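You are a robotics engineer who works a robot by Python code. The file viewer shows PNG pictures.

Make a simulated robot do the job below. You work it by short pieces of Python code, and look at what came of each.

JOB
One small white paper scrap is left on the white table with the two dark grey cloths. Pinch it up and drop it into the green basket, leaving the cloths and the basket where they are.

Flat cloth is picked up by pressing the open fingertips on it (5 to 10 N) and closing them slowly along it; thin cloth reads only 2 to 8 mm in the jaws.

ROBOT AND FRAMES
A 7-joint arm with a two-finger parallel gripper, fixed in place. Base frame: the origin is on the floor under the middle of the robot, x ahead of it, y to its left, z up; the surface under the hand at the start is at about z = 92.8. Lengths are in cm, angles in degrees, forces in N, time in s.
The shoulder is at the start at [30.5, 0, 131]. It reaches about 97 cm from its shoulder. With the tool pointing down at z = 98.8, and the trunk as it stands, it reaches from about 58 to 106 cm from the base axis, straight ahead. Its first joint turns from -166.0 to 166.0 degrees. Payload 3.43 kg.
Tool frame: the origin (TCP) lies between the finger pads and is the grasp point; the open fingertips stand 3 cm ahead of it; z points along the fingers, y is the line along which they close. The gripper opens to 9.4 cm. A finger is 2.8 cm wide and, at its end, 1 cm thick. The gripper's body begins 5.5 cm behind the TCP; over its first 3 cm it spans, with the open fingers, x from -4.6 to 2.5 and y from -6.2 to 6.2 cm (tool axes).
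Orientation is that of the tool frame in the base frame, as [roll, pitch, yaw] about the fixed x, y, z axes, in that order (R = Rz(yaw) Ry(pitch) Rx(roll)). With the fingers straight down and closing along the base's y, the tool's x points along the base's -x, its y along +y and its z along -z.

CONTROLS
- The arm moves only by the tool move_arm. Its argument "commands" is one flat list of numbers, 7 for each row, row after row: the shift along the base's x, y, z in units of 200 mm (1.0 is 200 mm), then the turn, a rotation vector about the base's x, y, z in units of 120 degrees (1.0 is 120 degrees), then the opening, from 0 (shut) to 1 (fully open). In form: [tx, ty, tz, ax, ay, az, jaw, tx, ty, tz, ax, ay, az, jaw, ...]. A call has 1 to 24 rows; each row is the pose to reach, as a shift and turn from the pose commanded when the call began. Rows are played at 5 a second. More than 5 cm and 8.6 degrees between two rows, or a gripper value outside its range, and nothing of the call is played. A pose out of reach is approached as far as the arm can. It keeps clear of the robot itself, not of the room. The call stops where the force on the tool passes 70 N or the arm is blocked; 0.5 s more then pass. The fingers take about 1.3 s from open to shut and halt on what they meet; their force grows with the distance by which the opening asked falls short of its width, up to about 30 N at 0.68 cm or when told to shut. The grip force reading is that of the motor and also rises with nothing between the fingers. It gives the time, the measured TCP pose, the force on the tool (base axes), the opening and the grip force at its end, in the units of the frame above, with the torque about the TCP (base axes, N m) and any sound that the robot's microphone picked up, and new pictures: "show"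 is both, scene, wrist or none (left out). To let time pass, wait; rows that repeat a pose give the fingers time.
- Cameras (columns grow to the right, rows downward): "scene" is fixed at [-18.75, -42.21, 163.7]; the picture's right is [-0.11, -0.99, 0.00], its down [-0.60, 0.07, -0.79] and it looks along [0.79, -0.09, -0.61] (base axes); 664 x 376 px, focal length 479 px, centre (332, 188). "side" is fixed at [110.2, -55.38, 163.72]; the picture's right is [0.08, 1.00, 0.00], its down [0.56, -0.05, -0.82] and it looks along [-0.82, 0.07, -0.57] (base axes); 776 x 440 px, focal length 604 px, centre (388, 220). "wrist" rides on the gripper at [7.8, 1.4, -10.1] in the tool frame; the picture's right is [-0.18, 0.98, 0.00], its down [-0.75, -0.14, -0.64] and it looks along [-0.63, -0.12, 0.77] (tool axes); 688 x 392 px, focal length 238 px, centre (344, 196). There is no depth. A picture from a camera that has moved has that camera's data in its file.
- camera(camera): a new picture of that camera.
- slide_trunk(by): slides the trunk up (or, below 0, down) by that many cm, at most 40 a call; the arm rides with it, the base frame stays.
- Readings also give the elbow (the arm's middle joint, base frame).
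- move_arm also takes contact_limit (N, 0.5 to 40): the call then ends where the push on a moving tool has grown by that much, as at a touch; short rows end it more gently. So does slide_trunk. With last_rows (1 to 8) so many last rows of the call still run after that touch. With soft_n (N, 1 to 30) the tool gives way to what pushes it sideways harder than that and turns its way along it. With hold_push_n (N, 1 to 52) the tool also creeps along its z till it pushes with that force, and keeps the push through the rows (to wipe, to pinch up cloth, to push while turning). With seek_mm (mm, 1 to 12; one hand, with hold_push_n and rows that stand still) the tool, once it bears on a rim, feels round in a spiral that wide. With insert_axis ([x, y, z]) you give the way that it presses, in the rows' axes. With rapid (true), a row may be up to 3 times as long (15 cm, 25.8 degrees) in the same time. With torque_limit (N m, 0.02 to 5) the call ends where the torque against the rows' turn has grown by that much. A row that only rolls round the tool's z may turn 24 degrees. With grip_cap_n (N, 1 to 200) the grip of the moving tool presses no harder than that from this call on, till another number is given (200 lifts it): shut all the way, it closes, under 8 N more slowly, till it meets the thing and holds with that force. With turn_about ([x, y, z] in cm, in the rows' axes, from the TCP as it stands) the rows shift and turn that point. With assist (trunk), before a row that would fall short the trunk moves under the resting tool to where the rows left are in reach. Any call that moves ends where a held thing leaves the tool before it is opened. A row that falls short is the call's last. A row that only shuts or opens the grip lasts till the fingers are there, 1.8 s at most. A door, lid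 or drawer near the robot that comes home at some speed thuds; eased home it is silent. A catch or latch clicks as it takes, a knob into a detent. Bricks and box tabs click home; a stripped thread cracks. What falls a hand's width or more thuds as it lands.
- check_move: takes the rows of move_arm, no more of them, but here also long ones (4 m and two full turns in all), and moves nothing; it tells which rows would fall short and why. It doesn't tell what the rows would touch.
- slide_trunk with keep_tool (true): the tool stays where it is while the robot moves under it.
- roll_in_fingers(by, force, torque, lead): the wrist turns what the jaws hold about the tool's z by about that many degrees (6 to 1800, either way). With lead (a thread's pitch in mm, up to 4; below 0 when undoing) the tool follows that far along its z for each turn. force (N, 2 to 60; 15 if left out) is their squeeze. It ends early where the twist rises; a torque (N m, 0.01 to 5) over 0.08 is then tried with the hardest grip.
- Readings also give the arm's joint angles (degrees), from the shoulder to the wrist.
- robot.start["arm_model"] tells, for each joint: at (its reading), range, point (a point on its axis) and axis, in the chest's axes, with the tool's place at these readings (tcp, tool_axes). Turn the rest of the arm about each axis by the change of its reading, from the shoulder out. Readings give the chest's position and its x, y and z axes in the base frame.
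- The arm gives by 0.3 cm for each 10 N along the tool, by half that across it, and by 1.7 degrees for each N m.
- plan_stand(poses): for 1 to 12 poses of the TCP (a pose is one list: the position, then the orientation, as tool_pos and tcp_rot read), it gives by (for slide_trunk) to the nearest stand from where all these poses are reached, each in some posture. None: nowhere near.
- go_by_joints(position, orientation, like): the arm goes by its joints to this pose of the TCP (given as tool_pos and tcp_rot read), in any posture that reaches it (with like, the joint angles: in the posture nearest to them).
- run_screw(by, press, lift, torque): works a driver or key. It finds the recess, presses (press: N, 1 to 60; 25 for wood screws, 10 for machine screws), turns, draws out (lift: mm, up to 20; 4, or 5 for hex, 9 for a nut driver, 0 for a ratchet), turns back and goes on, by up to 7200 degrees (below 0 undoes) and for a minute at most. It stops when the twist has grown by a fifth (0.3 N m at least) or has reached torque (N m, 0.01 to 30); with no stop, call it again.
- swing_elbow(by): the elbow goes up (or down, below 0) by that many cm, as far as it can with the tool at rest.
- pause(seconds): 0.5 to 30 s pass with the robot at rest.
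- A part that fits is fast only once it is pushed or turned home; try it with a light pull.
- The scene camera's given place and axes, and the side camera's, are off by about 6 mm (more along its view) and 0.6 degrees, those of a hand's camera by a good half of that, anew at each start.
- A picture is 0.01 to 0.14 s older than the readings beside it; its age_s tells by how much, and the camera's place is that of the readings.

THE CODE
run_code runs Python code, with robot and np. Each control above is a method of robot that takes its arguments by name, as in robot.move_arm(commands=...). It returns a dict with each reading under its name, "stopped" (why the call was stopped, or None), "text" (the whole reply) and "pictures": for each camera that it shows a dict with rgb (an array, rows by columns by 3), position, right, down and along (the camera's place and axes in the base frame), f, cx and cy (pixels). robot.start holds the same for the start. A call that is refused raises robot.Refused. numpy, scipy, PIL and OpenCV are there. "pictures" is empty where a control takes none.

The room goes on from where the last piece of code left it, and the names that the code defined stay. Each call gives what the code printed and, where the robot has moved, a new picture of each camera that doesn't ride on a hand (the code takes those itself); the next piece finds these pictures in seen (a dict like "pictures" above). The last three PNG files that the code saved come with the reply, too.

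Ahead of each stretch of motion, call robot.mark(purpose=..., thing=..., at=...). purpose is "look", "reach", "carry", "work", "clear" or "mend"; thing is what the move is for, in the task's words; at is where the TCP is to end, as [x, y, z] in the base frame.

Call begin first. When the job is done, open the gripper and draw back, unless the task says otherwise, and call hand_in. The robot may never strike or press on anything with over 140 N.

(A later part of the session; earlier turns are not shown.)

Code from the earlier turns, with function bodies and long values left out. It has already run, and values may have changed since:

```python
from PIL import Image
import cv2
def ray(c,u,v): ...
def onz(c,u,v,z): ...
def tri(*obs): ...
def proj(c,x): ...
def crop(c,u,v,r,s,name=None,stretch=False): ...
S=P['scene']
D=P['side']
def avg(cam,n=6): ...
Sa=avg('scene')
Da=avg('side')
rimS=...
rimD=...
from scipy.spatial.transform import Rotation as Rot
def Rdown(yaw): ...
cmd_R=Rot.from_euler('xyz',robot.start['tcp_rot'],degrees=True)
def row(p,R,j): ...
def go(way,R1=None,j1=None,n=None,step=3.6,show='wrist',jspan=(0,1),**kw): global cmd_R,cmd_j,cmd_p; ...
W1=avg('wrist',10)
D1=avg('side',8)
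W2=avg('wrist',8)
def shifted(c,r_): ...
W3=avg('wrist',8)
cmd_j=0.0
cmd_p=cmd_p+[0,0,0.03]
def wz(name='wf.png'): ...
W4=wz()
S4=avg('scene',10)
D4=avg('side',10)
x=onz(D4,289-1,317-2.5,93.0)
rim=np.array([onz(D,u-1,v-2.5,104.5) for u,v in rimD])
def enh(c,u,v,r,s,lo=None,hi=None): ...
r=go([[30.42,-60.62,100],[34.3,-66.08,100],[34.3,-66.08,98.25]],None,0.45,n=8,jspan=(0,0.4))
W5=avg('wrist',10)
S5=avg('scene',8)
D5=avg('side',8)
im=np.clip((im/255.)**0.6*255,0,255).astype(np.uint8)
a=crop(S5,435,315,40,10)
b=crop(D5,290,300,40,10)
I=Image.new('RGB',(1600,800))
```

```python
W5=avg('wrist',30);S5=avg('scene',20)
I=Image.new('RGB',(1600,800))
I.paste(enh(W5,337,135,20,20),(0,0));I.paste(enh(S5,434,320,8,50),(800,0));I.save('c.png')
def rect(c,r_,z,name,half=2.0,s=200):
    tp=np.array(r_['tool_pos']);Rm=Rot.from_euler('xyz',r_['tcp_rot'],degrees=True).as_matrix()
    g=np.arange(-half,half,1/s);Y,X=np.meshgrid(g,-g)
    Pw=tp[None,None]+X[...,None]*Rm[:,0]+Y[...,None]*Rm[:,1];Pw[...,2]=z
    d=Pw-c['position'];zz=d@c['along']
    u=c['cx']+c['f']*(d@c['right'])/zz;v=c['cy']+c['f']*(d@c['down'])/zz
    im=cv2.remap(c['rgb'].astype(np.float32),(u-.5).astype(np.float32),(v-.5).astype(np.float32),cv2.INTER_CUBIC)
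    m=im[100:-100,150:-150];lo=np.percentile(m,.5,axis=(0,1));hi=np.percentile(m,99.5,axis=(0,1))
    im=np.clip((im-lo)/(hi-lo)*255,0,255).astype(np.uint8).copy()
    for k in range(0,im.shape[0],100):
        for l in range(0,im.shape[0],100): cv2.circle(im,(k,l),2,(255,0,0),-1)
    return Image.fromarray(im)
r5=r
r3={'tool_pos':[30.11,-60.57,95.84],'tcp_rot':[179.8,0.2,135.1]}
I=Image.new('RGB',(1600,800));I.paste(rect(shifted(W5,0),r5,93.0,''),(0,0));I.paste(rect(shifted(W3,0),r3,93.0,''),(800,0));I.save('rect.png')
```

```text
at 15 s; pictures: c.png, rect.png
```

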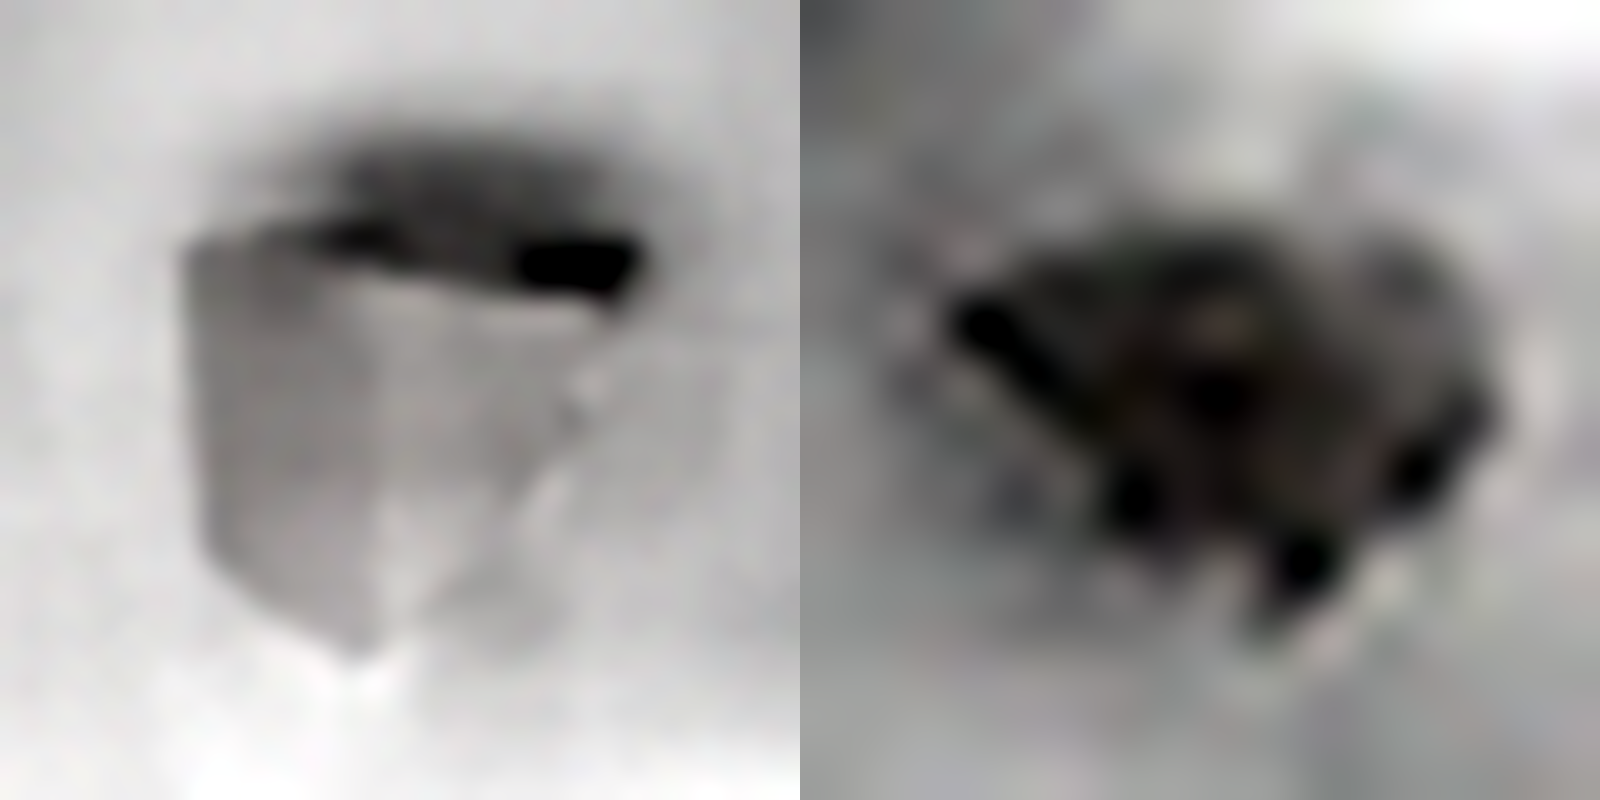

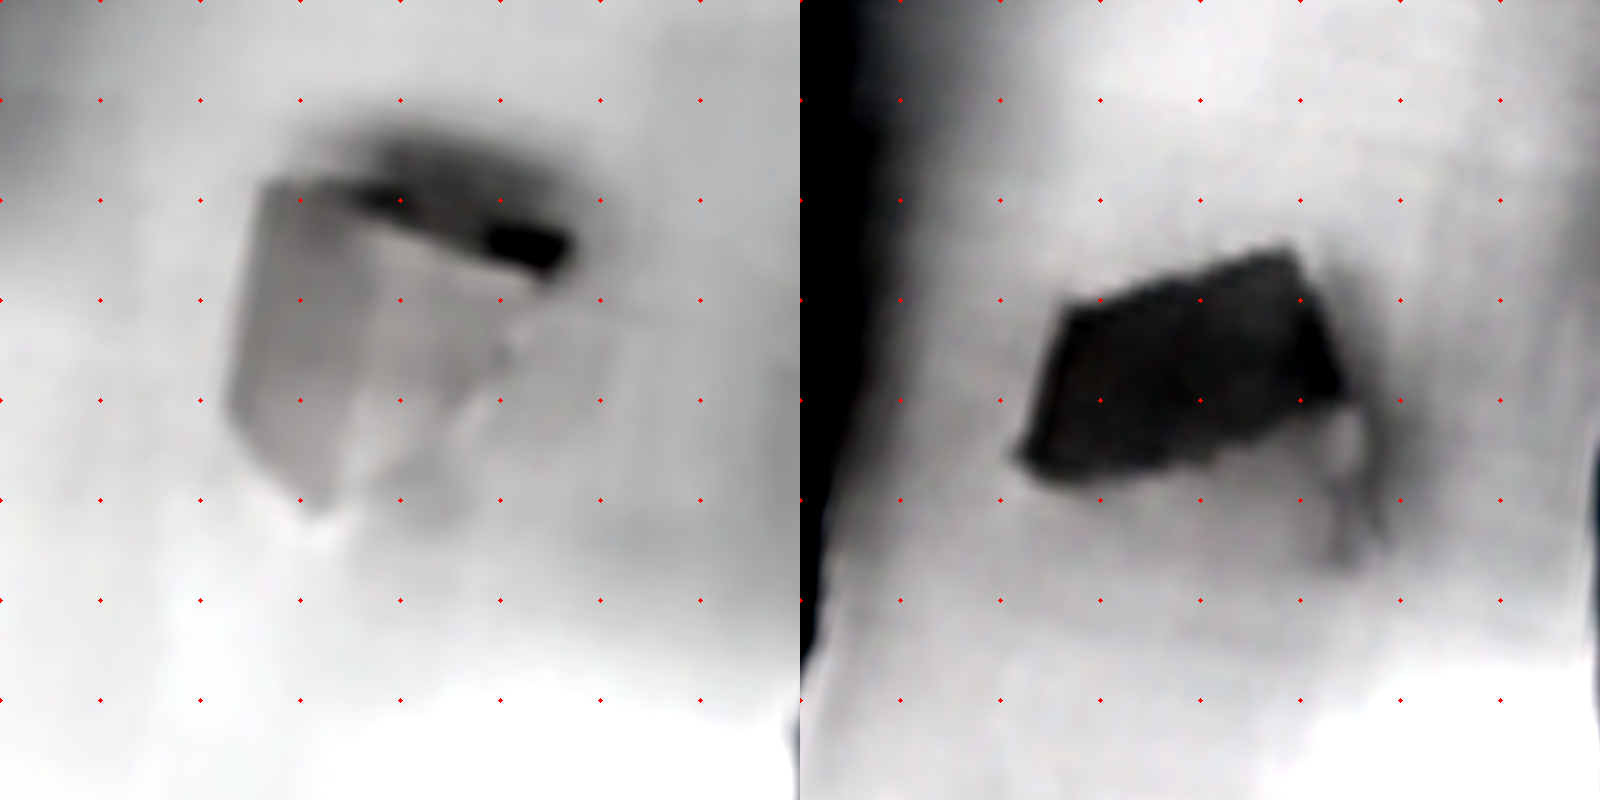

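```python
R1=Rdown(34)
print(robot.check_move(commands=row([34.02,-66.0,96.5],R1,0.33)+row([34.02,-66,95.7],R1,0.2)+row([35,-66.3,111],R1,.2)+row([50.5,-70.7,111],Rdown(0),.2)+row([50.5,-70.7,102],Rdown(0),.2))['text'])
robot.mark(purpose='mend',thing='white paper scrap',at=[33.95,-66.0,95.8])
r=go([[34.02,-66.0,98.0],[34.02,-66.0,96.45]],R1,0.33,n=15,jspan=(0.5,0.9),grip_cap_n=5)
r6=r
W6=wz()
rect(shifted(W6,0),r6,93.0,'').save('rect.png')
```

```text
every row is in reach
t: 18.8
tool_pos: [33.94, -65.95, 96.34]
tcp_rot: [-180.0, 0.2, -146.0]
ft_force: [1.3, 0.3, -0.2]
torque: [-0.02, 0.03, 0.02]
width: 3.2
finger_force: 0.0
joint angles: [54.9, 81.6, 98.8, 68.3, -85.2, -78.9, -158.3]
elbow: [50.16, -34.78, 124.66]
joints allow a turn about the tool's z of: [330.0, -10.0]
trunk travel left (down, up): [-42.6, 6.4]
chest position: [30.62, -0.05, 130.81]
chest axes: [[1.0, 0.0, -0.0012], [0.0, 1.0, 0.0011], [0.0012, -0.0011, 1.0]]
at 19 s; pictures: scene, side, wf.png, rect.png
```

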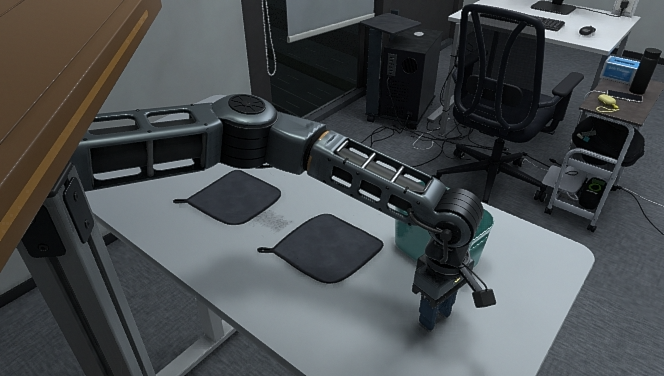

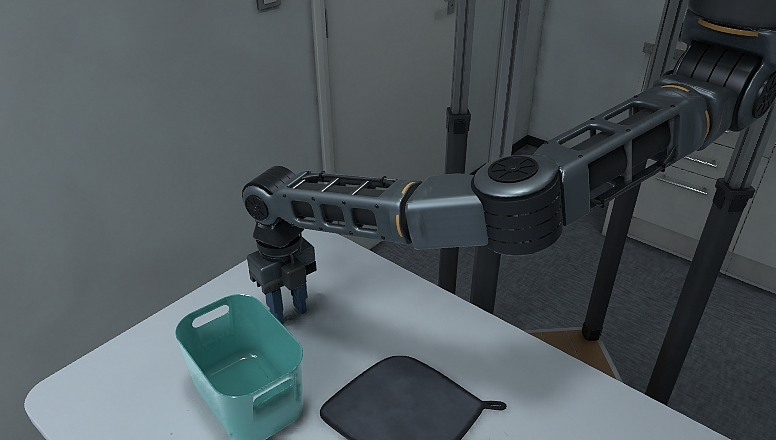

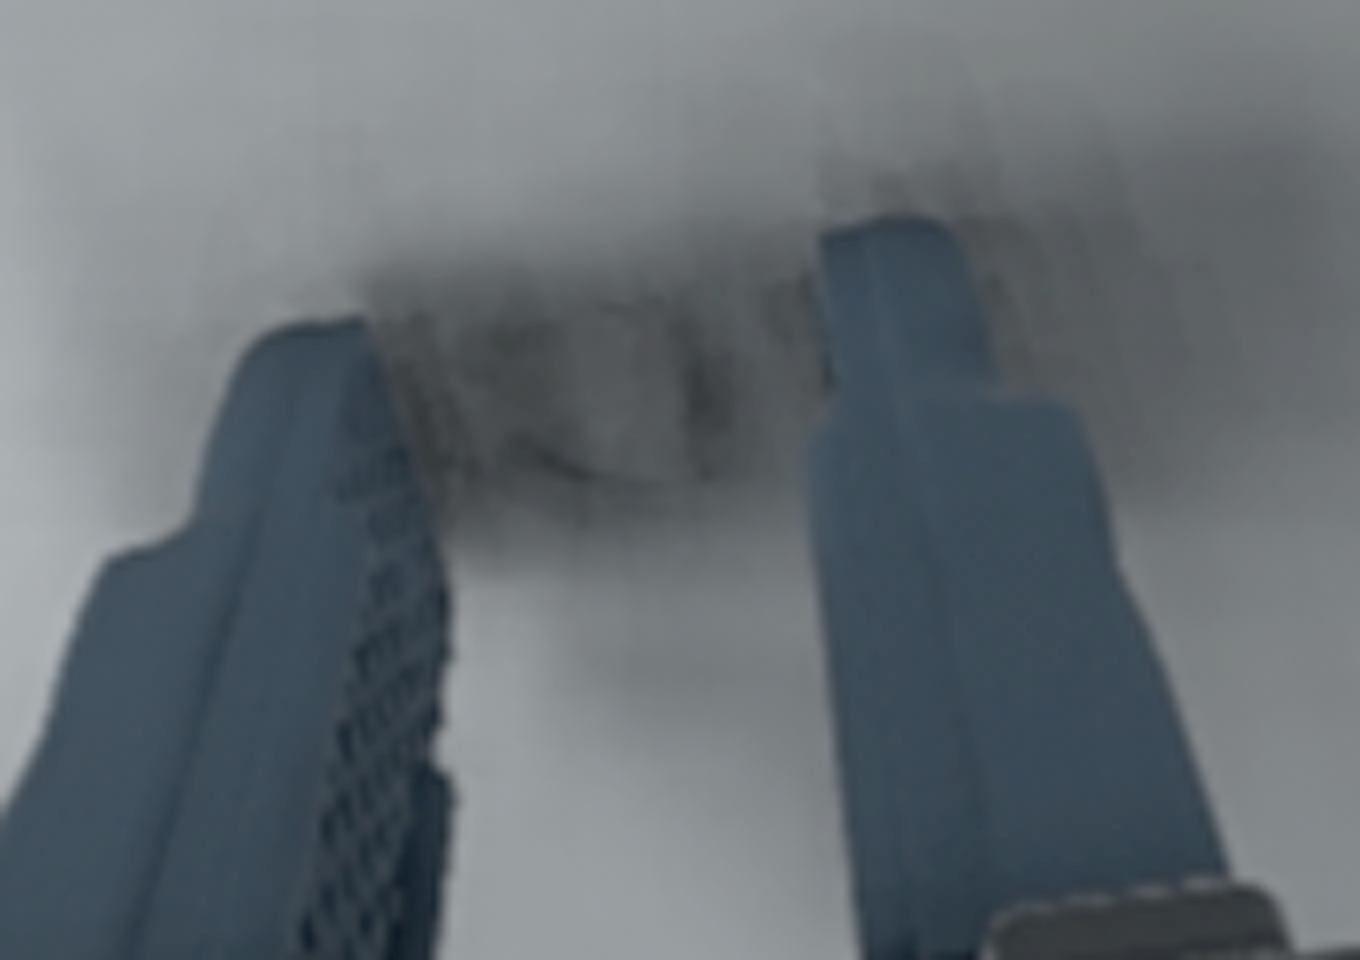

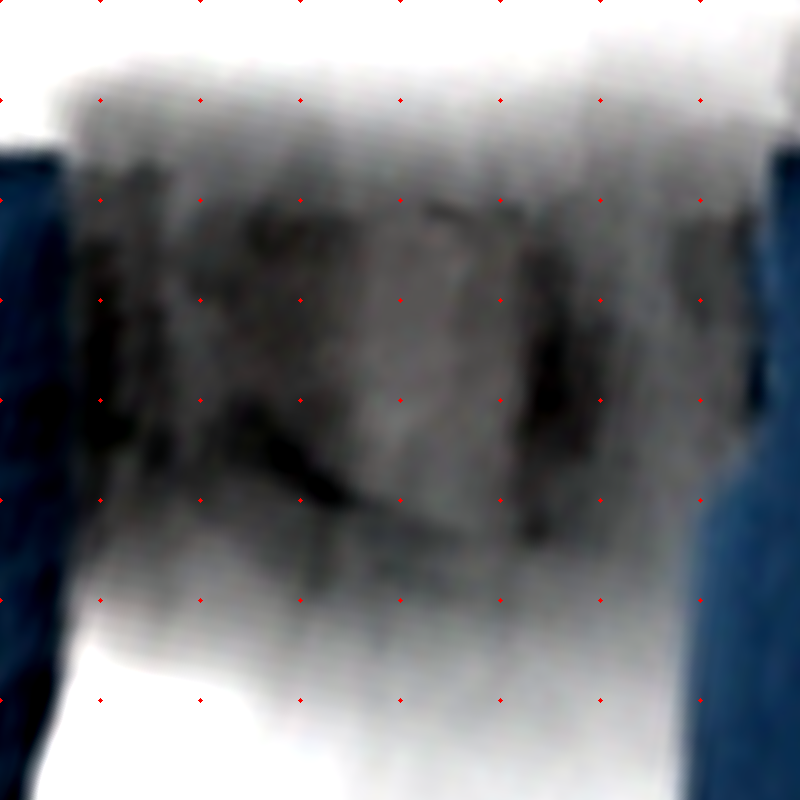

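```python
Rm=cmd_R.as_matrix()
sh=Rm@np.array([0.12,-0.13,0]);sh[2]=0
rows=[]
dz=np.cumsum([0.15,0.15,0.1,0.1,0.08,0.08,0.08,0.08,0.08,0.08])
for i,d in enumerate(dz): rows+=row(cmd_p+sh*min(1,(i+1)/2)+[0,0,-d],cmd_R,cmd_j)
r=robot.move_arm(commands=[float(x) for x in rows],contact_limit=2.5,show='wrist')
print(r['text'])
cmd_p=cmd_p+sh;cmd_p[2]=r['tool_pos'][2]+0.08
W7=wz();r7=r
rect(shifted(W7,0),r7,93.0,'').save('rect.png')
```

```text
t: 21.0
tool_pos: [33.72, -66.03, 95.78]
tcp_rot: [-180.0, 0.1, -146.0]
ft_force: [0.4, 0.9, 0.7]
torque: [-0.01, 0.01, 0.02]
width: 3.2
finger_force: 0.1
joint angles: [55.4, 81.0, 98.7, 67.4, -84.8, -78.7, -158.1]
elbow: [49.61, -34.48, 124.06]
joints allow a turn about the tool's z of: [330.0, -10.0]
trunk travel left (down, up): [-42.3, 6.7]
chest position: [30.62, -0.05, 130.81]
chest axes: [[1.0, 0.0, -0.0012], [0.0, 1.0, 0.0011], [0.0012, -0.0011, 1.0]]
stopped in row 8: the force on the tool changed by as much as was asked; the commanded pose now lies on the row's line, as far along as the tool got
at 21 s; pictures: scene, side, wf.png, rect.png
```

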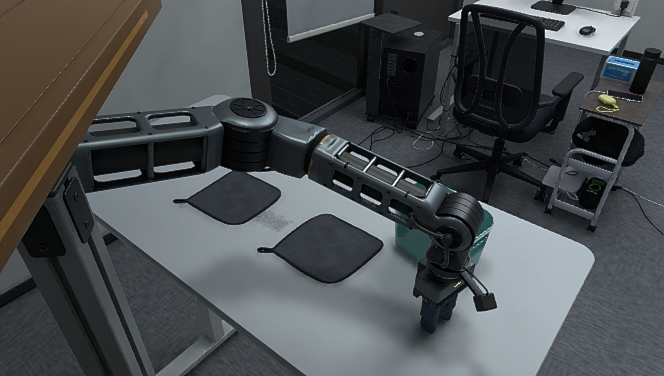

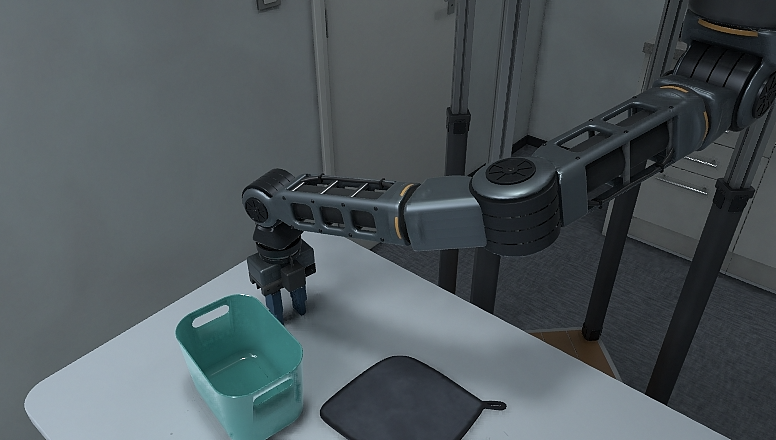

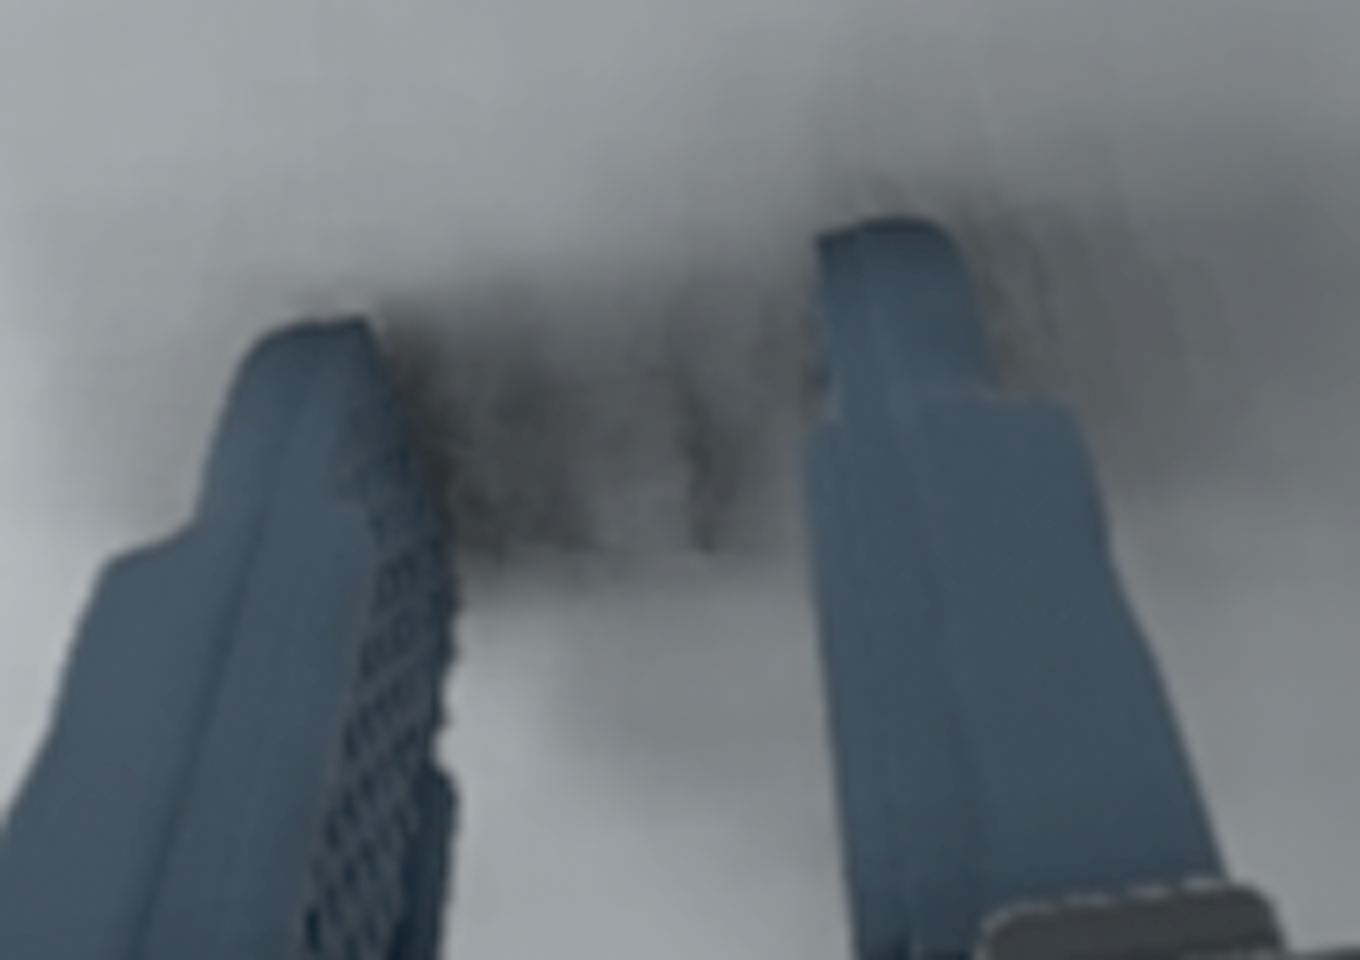

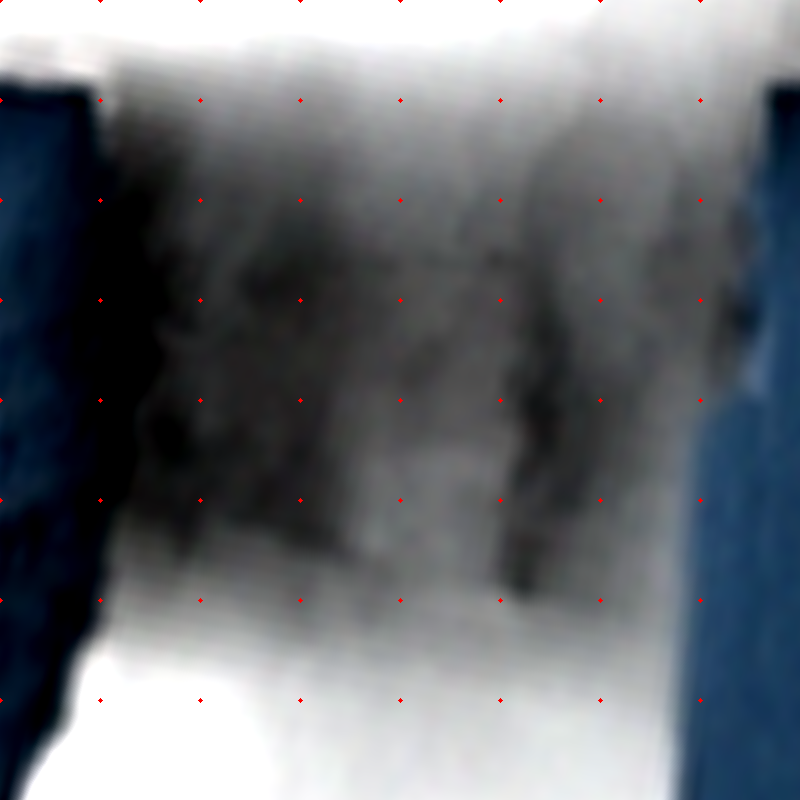

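```python
rows=[]
for w_ in [2.6,2.25,1.92,1.6,1.28]: rows+=[0,0,0,0,0,0,w_/9.41]
r=robot.move_arm(commands=rows,grip_cap_n=3,show='wrist');cmd_j=1.28/9.41
print(r['text'])
W8=wz();r8=r
rect(shifted(W8,0),r8,93.0,'').save('rect.png')
```

```text
t: 23.6
tool_pos: [33.67, -65.99, 95.74]
tcp_rot: [-179.9, 0.1, -146.0]
ft_force: [0.4, 0.1, -0.4]
mean force: [-0.05, 0.17, 0.22]
torque: [-0.02, -0.04, 0.01]
width: 1.59
finger_force: 3.4
joint angles: [55.2, 80.9, 98.6, 67.7, -84.6, -78.7, -158.2]
elbow: [49.89, -34.95, 124.11]
joints allow a turn about the tool's z of: [330.0, -10.0]
trunk travel left (down, up): [-42.3, 6.7]
chest position: [30.62, -0.05, 130.81]
chest axes: [[1.0, 0.0, -0.0012], [0.0, 1.0, 0.0011], [0.0012, -0.0011, 1.0]]
at 24 s; pictures: scene, side, wf.png, rect.png
```

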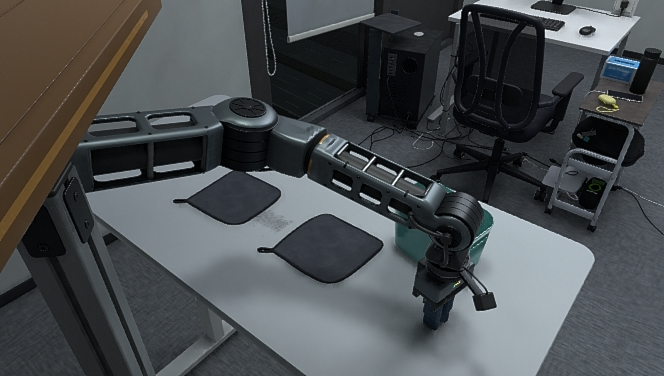

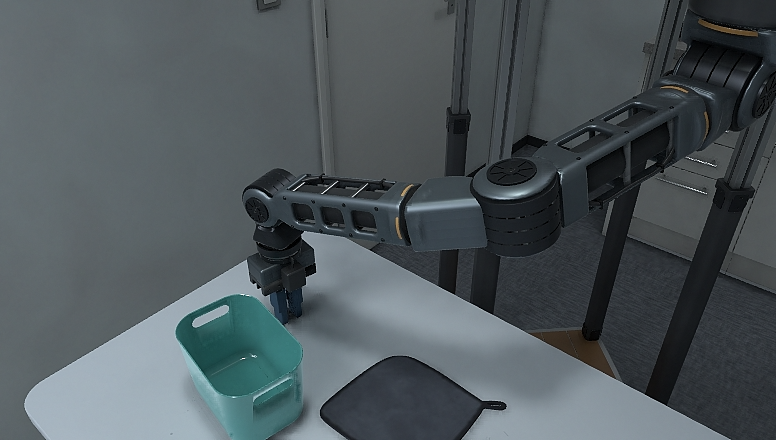

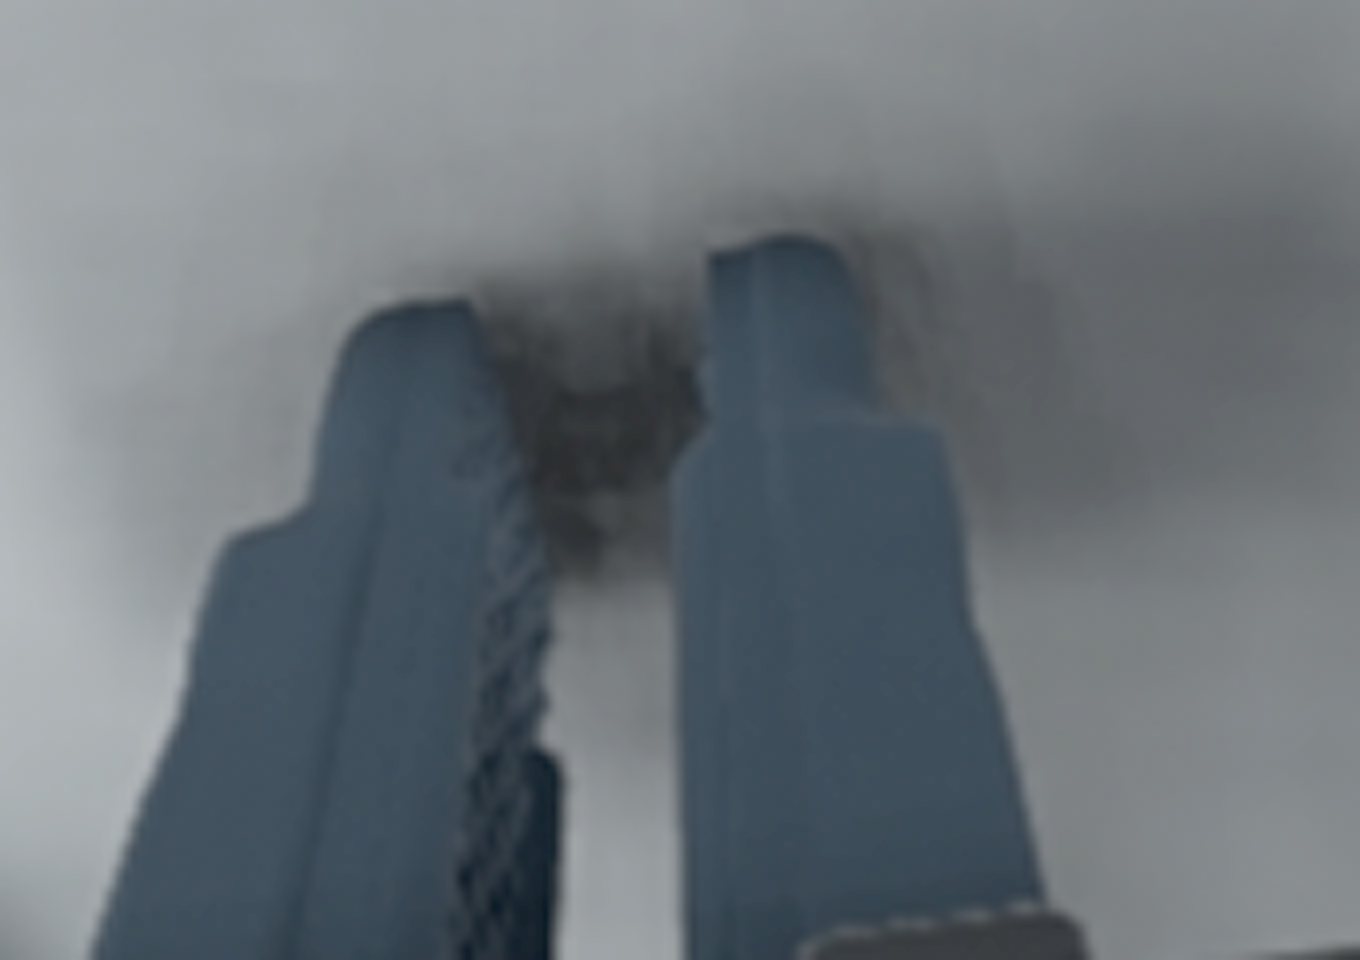

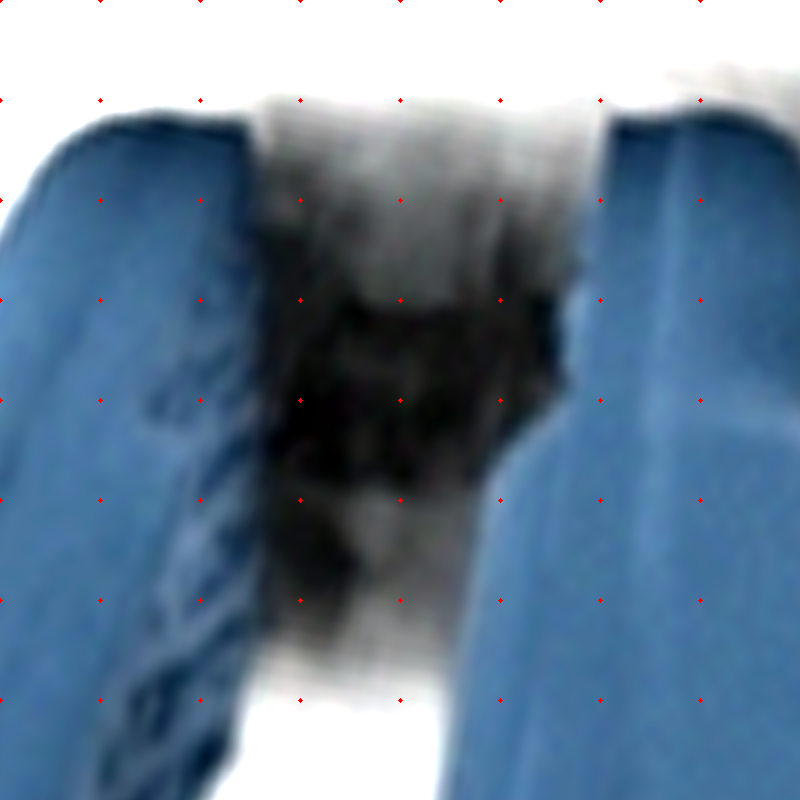

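```python
way=[[33.8,-66.0,106],[33.8,-66.0,114],[40,-67.8,115],[50.6,-70.7,115],[50.6,-70.7,109]]
C=[cmd_p]+[np.array(w,float) for w in way]
def bz(C,t):
    Q=list(C)
    while len(Q)>1: Q=[a*(1-t)+b*t for a,b in zip(Q[:-1],Q[1:])]
    return Q[0]
pts=[bz(C,t) for t in np.linspace(0,1,11)]
print(np.round(pts,1))
rows=[]
for p in pts[1:]+[[50.6,-70.7,102.5]]: rows+=row(p,cmd_R,cmd_j)
ck=robot.check_move(commands=[float(x) for x in rows]);print(ck['text'])
if 'every row is in reach' in ck['text']:
    robot.mark(purpose='carry',thing='white paper scrap',at=[50.6,-70.7,102.5])
    r=go(way,None,None,n=17)
    W9=wz()
    Image.fromarray(W9['rgb']).resize((1376,784),Image.LANCZOS).save('w1.png')
```

```text
[[ 34.  -66.2  95.9]
 [ 34.  -66.1 100.7]
 [ 34.3 -66.2 104.8]
 [ 35.2 -66.4 108.2]
 [ 36.7 -66.8 110.8]
 [ 38.9 -67.4 112.5]
 [ 41.6 -68.2 113.4]
 [ 44.6 -69.  113.6]
 [ 47.5 -69.8 112.9]
 [ 49.7 -70.4 111.4]
 [ 50.6 -70.7 109. ]]
every row is in reach
t: 25.8
tool_pos: [35.57, -66.52, 109.45]
tcp_rot: [179.9, -0.1, -146.0]
ft_force: [0.0, -0.3, 0.1]
torque: [-0.02, -0.03, 0.02]
width: 1.17
finger_force: 0.0
joint angles: [52.6, 88.5, 90.6, 70.6, -88.8, -88.8, -157.3]
elbow: [51.82, -34.59, 131.0]
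joints allow a turn about the tool's z of: [330.0, -10.0]
trunk travel left (down, up): [-43.5, 5.5]
chest position: [30.61, -0.13, 131.77]
chest axes: [[1.0, 0.0002, -0.0013], [-0.0002, 1.0, 0.0011], [0.0013, -0.0011, 1.0]]
heard: thud
stopped in row 9: the held thing left the tool; the commanded pose is now the measured one
at 26 s; pictures: scene, side, wf.png, w1.png
```

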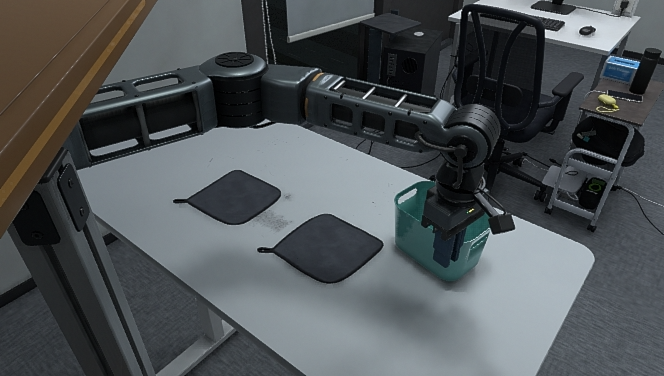

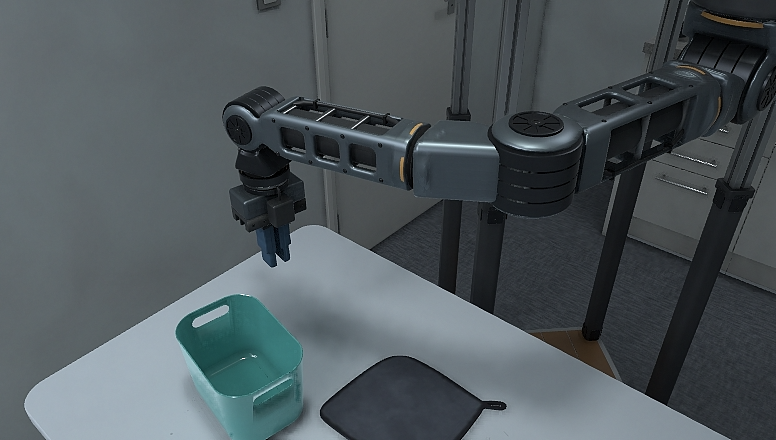

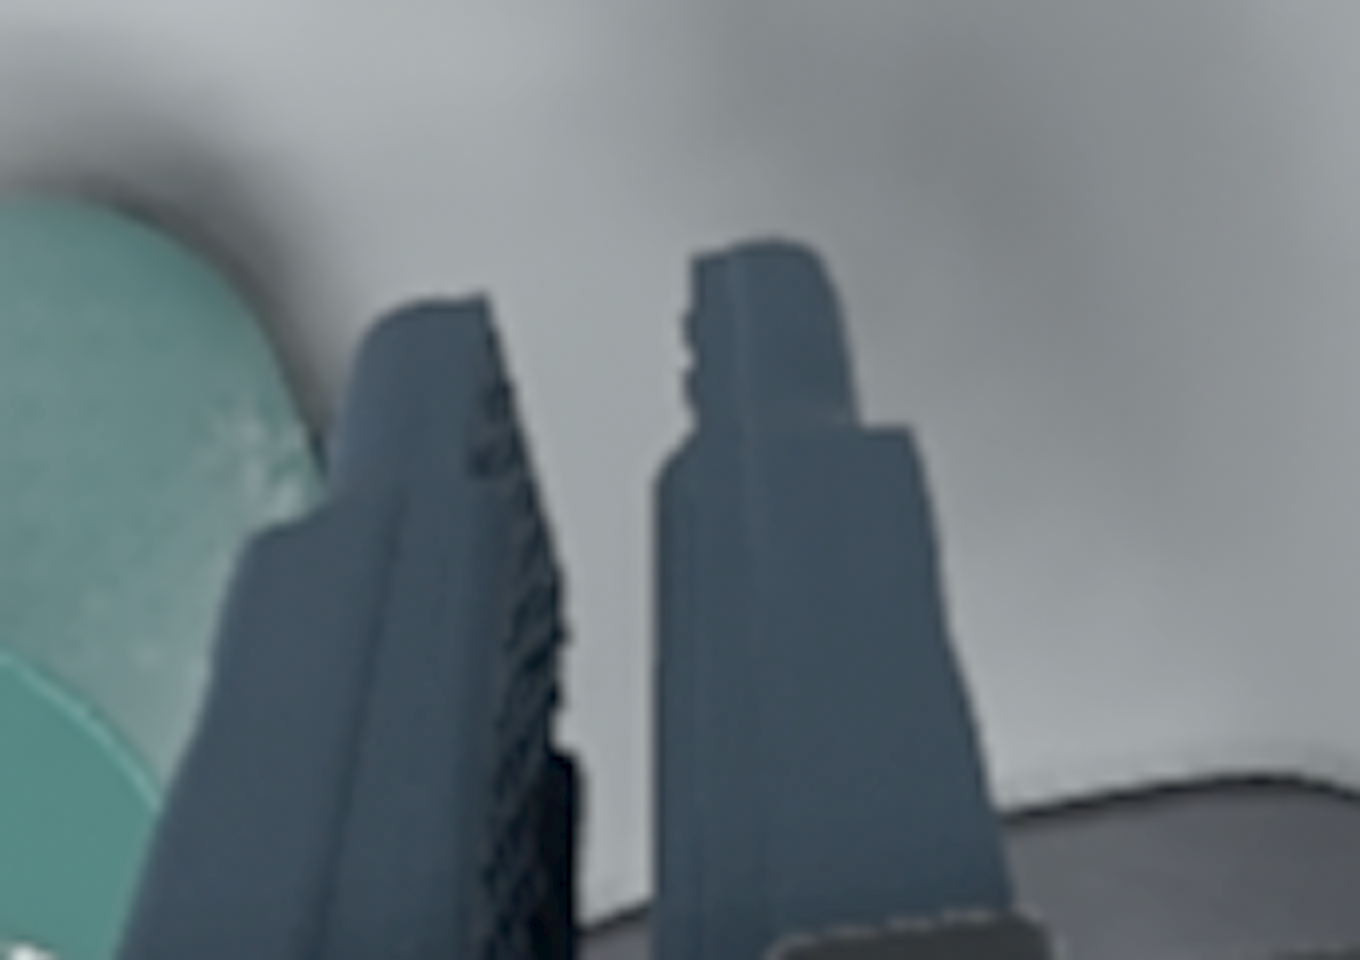

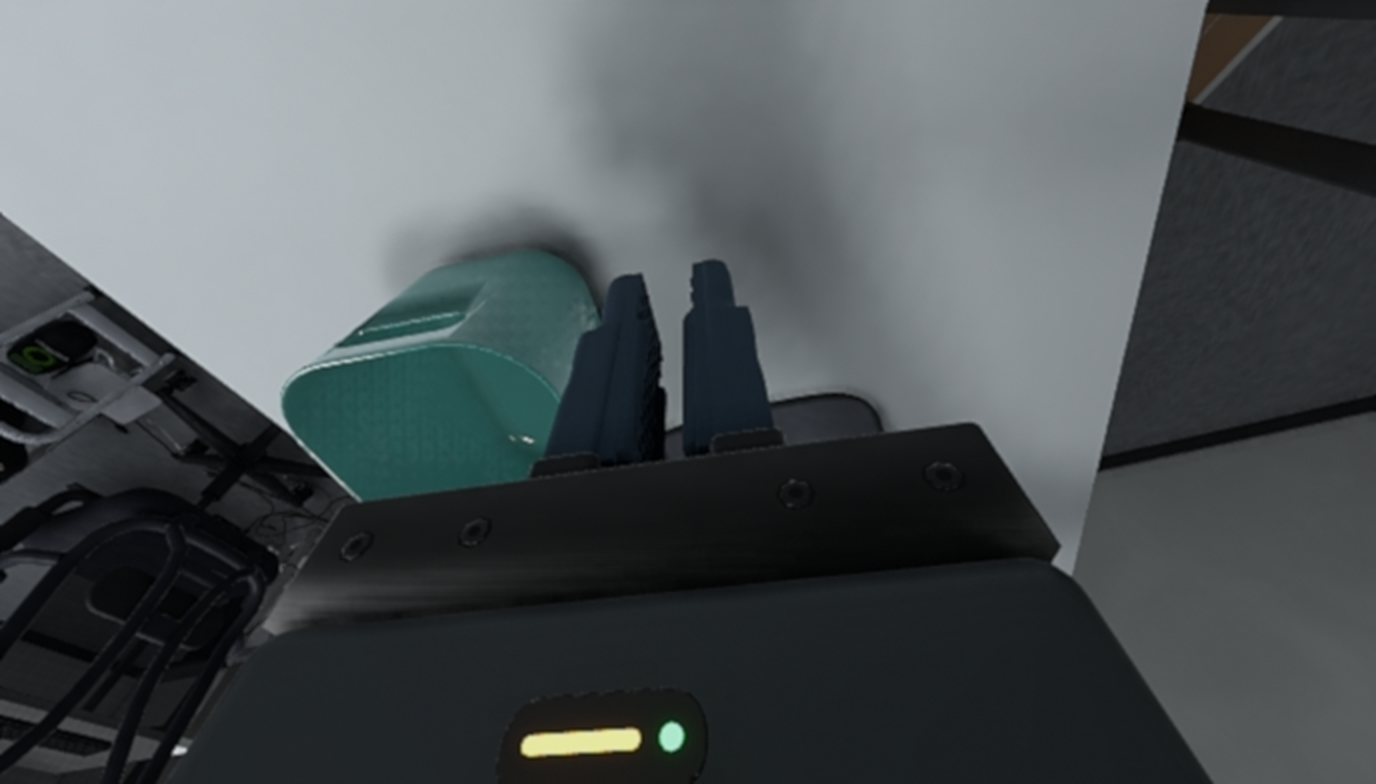

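```python
S9=avg('scene',20);D9=avg('side',10)
d=np.abs(S9['rgb'].astype(float)-Sa['rgb'].astype(float)).mean(2)
Image.fromarray(np.clip(d*6,0,255).astype(np.uint8)).resize((1328,752)).save('diff.png')
I=Image.new('RGB',(1600,800));I.paste(crop(S9,287,200,40,10),(0,0));I.paste(enh(S9,287,196,10,40),(800,0));I.save('c.png')
Image.fromarray(S9['rgb']).resize((1992,1128),Image.LANCZOS).save('sc0.png')
print(onz(S9,287-5.5,196-4.5,93.0))
```

```text
[ 73.1620151 -40.2746422  93.       ]
at 26 s; pictures: diff.png, c.png, sc0.png
```

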